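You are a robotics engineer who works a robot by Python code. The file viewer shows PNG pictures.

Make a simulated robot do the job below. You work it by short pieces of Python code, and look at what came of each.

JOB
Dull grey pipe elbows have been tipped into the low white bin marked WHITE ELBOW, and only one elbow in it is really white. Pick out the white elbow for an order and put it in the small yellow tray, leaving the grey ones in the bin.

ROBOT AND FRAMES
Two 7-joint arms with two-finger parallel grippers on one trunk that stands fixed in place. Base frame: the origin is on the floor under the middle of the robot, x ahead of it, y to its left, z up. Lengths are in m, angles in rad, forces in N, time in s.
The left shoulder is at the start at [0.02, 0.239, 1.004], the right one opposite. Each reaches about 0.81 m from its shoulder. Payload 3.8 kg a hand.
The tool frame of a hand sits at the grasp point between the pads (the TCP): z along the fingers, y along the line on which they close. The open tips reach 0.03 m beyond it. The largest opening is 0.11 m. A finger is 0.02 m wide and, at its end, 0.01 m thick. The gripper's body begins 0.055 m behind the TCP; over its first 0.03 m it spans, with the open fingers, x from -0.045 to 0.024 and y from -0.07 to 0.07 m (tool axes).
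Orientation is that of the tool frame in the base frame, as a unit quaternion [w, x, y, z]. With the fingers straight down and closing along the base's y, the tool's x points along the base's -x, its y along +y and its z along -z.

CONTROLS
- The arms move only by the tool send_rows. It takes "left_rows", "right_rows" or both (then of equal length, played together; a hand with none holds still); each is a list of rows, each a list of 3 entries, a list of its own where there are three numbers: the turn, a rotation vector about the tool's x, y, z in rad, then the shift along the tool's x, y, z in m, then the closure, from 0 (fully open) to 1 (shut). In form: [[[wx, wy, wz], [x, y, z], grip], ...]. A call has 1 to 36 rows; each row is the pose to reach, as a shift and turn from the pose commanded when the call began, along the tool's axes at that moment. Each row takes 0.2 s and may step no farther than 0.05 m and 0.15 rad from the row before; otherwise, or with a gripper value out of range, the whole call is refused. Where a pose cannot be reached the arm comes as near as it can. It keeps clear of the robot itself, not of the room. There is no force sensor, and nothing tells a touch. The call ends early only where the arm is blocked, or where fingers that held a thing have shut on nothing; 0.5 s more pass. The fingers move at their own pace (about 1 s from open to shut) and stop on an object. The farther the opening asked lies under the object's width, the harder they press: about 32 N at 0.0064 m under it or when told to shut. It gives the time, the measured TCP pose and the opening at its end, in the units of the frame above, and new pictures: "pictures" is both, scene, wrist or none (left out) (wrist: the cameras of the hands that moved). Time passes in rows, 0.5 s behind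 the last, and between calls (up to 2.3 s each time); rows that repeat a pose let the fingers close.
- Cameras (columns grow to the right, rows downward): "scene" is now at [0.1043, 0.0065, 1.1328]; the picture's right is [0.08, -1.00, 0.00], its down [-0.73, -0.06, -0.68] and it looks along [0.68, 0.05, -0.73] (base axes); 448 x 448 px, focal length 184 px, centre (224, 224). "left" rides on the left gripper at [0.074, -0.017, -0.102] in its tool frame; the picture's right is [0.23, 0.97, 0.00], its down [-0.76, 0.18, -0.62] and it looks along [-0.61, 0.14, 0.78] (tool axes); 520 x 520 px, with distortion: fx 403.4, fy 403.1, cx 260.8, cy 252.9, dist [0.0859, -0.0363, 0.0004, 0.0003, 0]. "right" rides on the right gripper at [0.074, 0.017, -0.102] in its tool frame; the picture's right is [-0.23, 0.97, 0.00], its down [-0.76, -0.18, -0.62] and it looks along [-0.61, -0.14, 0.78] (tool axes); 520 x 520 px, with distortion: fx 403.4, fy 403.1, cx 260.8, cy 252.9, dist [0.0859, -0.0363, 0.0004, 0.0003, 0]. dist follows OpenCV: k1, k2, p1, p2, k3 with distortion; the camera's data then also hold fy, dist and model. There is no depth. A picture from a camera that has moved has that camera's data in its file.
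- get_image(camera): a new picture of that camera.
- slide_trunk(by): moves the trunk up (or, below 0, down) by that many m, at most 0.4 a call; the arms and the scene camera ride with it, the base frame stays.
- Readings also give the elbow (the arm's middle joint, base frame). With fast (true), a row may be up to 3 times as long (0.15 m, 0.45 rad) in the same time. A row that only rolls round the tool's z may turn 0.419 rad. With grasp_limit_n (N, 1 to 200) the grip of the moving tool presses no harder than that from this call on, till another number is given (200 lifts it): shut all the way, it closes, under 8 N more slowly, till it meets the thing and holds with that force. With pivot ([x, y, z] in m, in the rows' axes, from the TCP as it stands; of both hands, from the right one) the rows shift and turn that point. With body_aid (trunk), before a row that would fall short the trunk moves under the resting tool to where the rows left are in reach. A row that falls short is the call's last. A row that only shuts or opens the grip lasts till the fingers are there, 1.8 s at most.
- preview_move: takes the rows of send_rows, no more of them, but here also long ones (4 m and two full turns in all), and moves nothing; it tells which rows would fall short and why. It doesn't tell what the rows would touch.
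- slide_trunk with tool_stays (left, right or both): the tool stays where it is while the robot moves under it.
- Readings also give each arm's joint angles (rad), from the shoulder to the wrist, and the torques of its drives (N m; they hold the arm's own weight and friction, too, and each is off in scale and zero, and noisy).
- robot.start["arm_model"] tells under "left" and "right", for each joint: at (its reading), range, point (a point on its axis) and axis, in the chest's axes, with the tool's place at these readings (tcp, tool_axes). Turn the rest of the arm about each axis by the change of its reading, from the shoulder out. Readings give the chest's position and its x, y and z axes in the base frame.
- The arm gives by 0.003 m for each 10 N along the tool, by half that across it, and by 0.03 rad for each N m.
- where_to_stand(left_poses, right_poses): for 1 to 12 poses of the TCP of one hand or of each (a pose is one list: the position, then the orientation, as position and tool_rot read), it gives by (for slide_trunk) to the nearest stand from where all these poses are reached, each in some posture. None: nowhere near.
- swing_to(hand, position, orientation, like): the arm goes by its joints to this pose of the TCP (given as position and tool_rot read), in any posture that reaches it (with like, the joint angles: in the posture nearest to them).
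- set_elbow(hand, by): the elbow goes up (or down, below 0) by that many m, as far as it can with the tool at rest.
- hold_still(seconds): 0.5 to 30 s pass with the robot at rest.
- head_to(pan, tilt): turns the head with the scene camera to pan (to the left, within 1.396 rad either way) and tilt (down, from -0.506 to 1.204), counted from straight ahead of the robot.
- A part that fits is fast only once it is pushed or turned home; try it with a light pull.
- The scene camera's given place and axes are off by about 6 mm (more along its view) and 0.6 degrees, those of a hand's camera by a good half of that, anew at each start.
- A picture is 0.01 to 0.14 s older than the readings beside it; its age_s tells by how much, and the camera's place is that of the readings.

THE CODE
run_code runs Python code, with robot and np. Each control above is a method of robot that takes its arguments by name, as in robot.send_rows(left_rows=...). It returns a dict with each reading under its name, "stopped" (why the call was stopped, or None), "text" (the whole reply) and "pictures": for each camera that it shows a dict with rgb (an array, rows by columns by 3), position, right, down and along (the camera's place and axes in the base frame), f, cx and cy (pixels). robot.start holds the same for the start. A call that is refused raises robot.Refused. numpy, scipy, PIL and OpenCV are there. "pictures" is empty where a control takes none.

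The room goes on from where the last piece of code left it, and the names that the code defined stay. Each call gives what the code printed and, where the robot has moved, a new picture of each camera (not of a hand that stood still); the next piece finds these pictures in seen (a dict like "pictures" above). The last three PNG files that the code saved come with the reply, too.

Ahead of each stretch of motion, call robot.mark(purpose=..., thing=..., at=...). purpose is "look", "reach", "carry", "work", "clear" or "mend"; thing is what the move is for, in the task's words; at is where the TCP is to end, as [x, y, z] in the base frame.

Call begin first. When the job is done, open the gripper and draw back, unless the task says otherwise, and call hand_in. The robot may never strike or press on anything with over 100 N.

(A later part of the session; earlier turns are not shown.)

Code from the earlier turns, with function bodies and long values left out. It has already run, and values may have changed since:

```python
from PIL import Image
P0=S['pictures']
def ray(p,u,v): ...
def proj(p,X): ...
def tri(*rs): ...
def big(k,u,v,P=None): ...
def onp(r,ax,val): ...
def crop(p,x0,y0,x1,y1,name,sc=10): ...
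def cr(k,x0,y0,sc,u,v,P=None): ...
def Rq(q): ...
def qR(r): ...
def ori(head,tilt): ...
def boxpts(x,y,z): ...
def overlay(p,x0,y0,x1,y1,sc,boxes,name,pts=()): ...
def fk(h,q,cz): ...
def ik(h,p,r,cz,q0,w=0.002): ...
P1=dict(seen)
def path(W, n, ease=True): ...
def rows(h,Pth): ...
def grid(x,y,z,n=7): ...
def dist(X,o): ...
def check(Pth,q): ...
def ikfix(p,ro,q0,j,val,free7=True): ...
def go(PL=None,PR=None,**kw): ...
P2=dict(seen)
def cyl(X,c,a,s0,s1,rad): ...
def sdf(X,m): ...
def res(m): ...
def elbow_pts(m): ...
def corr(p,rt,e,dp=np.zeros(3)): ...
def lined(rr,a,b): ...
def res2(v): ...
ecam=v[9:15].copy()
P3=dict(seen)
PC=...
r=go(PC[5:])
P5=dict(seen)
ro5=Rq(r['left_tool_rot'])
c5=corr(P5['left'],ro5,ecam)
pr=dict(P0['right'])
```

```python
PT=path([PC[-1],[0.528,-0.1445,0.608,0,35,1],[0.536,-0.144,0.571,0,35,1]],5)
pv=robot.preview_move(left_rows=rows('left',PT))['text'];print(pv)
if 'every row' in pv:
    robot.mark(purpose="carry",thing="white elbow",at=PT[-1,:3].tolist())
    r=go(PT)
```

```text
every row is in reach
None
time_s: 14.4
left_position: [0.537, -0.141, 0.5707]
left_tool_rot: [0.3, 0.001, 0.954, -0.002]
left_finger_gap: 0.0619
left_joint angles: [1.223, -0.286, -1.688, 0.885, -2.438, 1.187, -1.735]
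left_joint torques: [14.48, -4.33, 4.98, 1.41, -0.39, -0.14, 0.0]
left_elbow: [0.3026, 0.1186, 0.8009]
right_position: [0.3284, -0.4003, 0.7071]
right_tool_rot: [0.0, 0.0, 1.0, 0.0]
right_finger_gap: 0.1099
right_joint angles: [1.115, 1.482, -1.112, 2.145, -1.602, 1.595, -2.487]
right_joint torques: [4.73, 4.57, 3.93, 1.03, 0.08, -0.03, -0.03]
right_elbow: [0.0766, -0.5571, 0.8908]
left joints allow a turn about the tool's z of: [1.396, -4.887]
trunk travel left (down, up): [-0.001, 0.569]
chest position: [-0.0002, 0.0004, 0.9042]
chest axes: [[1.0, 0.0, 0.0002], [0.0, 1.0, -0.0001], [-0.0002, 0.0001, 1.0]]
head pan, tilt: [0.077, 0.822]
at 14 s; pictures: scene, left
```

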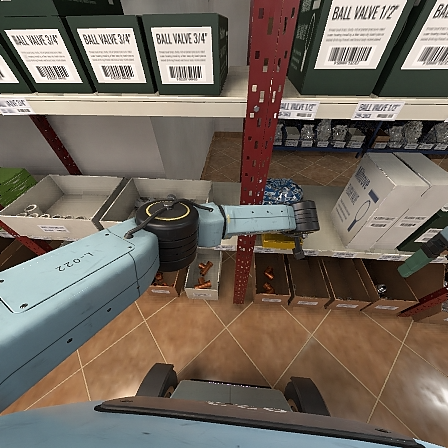

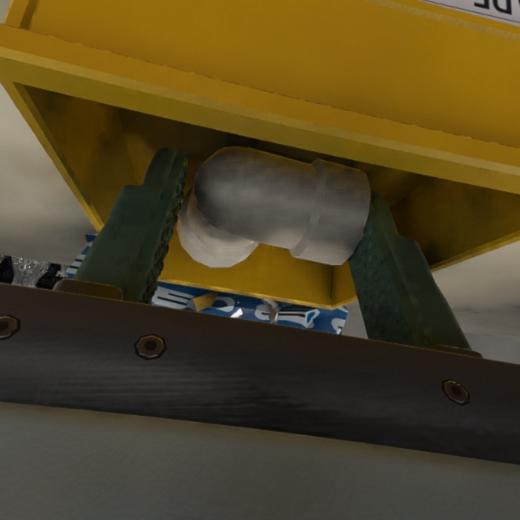

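```python
go_=1-0.077/0.11
a=PT[-1].copy();a[5]=go_
PB=path([a,[0.518,-0.145,0.622,0,35,go_],[0.46,-0.145,0.665,0,30,go_],[0.395,-0.125,0.70,0,22,0]],9)
PA=np.r_[[a],PB]
check(PB,np.array(r['left_joint angles']))
pv=robot.preview_move(left_rows=rows('left',PA))['text'];print(pv)
if 'every row' in pv:
    robot.mark(purpose="clear",thing="white elbow",at=PB[-1,:3].tolist())
    r=go(np.array([a]),pictures='none')
    if r['left_finger_gap']>0.072: r=go(PB)
```

```text
[ 0.533 -0.144  0.586  0.    35.   ] [ 1.25 -0.27 -1.68  0.94 -2.43  1.23 -1.72] 0.0 [(0.003, 'fing', 'trL'), (0.003, 'fing', 'trR'), (0.018, 'body', 'upright')]
[ 0.525 -0.145  0.608  0.    35.   ] [ 1.29 -0.25 -1.66  1.03 -2.42  1.29 -1.7 ] 0.0 [(0.004, 'fing', 'trL'), (0.004, 'fing', 'trR'), (0.019, 'body', 'upright')]
[ 0.513 -0.145  0.629  0.    34.87 ] [ 1.32 -0.22 -1.64  1.13 -2.4   1.36 -1.67] 0.0 [(0.019, 'body', 'upright'), (0.023, 'fing', 'trL'), (0.023, 'fing', 'trR')]
[ 0.491 -0.145  0.646  0.    33.17 ] [ 1.34 -0.2  -1.61  1.23 -2.36  1.45 -1.64] 0.0 [(0.019, 'body', 'upright'), (0.026, 'fing', 'upright'), (0.041, 'fing', 'trL')]
[ 0.465 -0.145  0.662  0.    30.535] [ 1.36 -0.18 -1.58  1.33 -2.31  1.53 -1.61] 0.0 [(0.02, 'body', 'upright'), (0.026, 'fing', 'upright'), (0.056, 'fing', 'trF')]
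[ 0.442 -0.143  0.676  0.    28.108] [ 1.37 -0.17 -1.55  1.41 -2.27  1.6  -1.57] 0.0 [(0.029, 'fing', 'upright'), (0.032, 'body', 'upright'), (0.074, 'fing', 'trF')]
[ 0.422 -0.137  0.687  0.    25.652] [ 1.38 -0.15 -1.52  1.49 -2.22  1.66 -1.54] 0.0 [(0.041, 'fing', 'upright'), (0.045, 'body', 'upright'), (0.085, 'hand', 'upright')]
[ 0.406 -0.13   0.695  0.    23.493] [ 1.38 -0.13 -1.49  1.56 -2.18  1.7  -1.52] 0.0 [(0.056, 'fing', 'upright'), (0.058, 'body', 'upright'), (0.093, 'hand', 'upright')]
[ 0.395 -0.125  0.7    0.    22.   ] [ 1.38 -0.12 -1.47  1.6  -2.15  1.73 -1.5 ] 0.0 [(0.067, 'body', 'upright'), (0.067, 'fing', 'upright'), (0.098, 'hand', 'upright')]
every row is in reach
None
time_s: 14.9
left_position: [0.5369, -0.141, 0.5705]
left_tool_rot: [0.3, 0.001, 0.954, -0.002]
left_finger_gap: 0.0769
left_joint angles: [1.223, -0.286, -1.689, 0.887, -2.438, 1.189, -1.733]
left_joint torques: [15.54, -3.81, 5.4, 1.09, -0.56, -0.13, 0.05]
left_elbow: [0.3026, 0.1186, 0.8009]
right_position: [0.329, -0.3999, 0.708]
right_tool_rot: [0.0, 0.0, 1.0, 0.0]
right_finger_gap: 0.1099
right_joint angles: [1.115, 1.482, -1.112, 2.145, -1.6, 1.595, -2.487]
right_joint torques: [5.06, 4.65, 3.68, 0.8, 0.09, 0.01, -0.1]
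right_elbow: [0.0766, -0.5571, 0.8908]
left joints allow a turn about the tool's z of: [1.396, -4.887]
trunk travel left (down, up): [-0.001, 0.569]
chest position: [-0.0001, 0.0003, 0.9042]
chest axes: [[1.0, 0.0, 0.0], [0.0, 1.0, 0.0], [0.0, 0.0, 1.0]]
head pan, tilt: [0.077, 0.822]
None
time_s: 17.2
left_position: [0.3943, -0.1244, 0.6993]
left_tool_rot: [0.193, 0.0, 0.981, 0.0]
left_finger_gap: 0.1099
left_joint angles: [1.36, -0.113, -1.463, 1.604, -2.169, 1.74, -1.51]
left_joint torques: [14.03, -2.98, 7.32, 1.34, -0.34, 0.06, 0.01]
left_elbow: [0.3308, 0.1739, 0.841]
right_position: [0.329, -0.3999, 0.7081]
right_tool_rot: [0.0, 0.0, 1.0, 0.0]
right_finger_gap: 0.1099
right_joint angles: [1.117, 1.482, -1.112, 2.145, -1.599, 1.599, -2.487]
right_joint torques: [5.07, 4.76, 3.94, 1.59, 0.11, -0.03, -0.07]
right_elbow: [0.0763, -0.5593, 0.8904]
left joints allow a turn about the tool's z of: [1.571, -4.712]
trunk travel left (down, up): [-0.001, 0.569]
chest position: [0.0006, -0.0003, 0.9029]
chest axes: [[1.0, 0.0, -0.0001], [0.0, 1.0, 0.0], [0.0001, 0.0, 1.0]]
head pan, tilt: [0.077, 0.822]
at 17 s; pictures: scene, left
```

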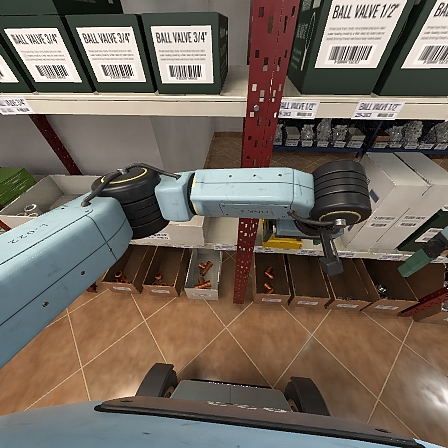

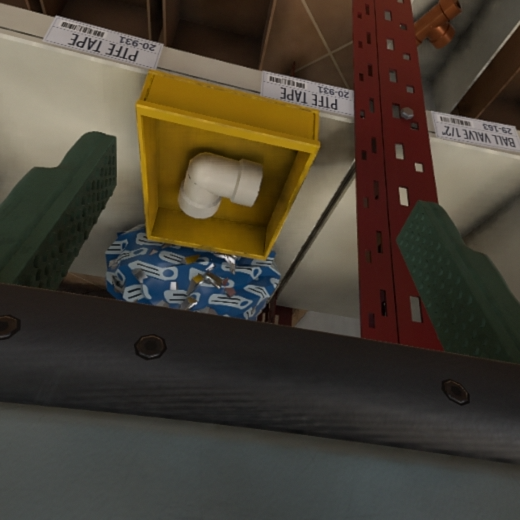

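```python
c6=corr(seen['left'],Rq(r['left_tool_rot']),ecam)
print([onp(ray(c6,*uv),2,0.57) for uv in [(319,146),(136,103)]])
A=[P2['scene']['rgb'][170:260,90:220],P5['scene']['rgb'][170:260,90:220],P3['scene']['rgb'][170:260,90:220]]
Image.fromarray(np.hstack(A)).resize((1560,360),Image.BICUBIC).save('a.png')
```

```text
[array([ 0.4729, -0.0824,  0.57  ]), array([ 0.4729, -0.1988,  0.57  ])]
at 17 s; pictures: a.png
```

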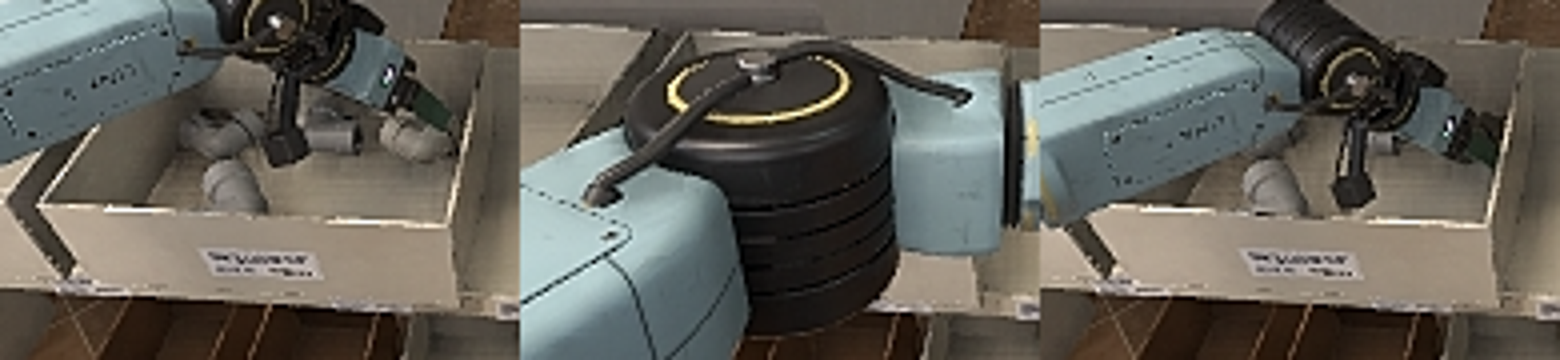

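Request:
hand_in()

```text
Handed in.
```

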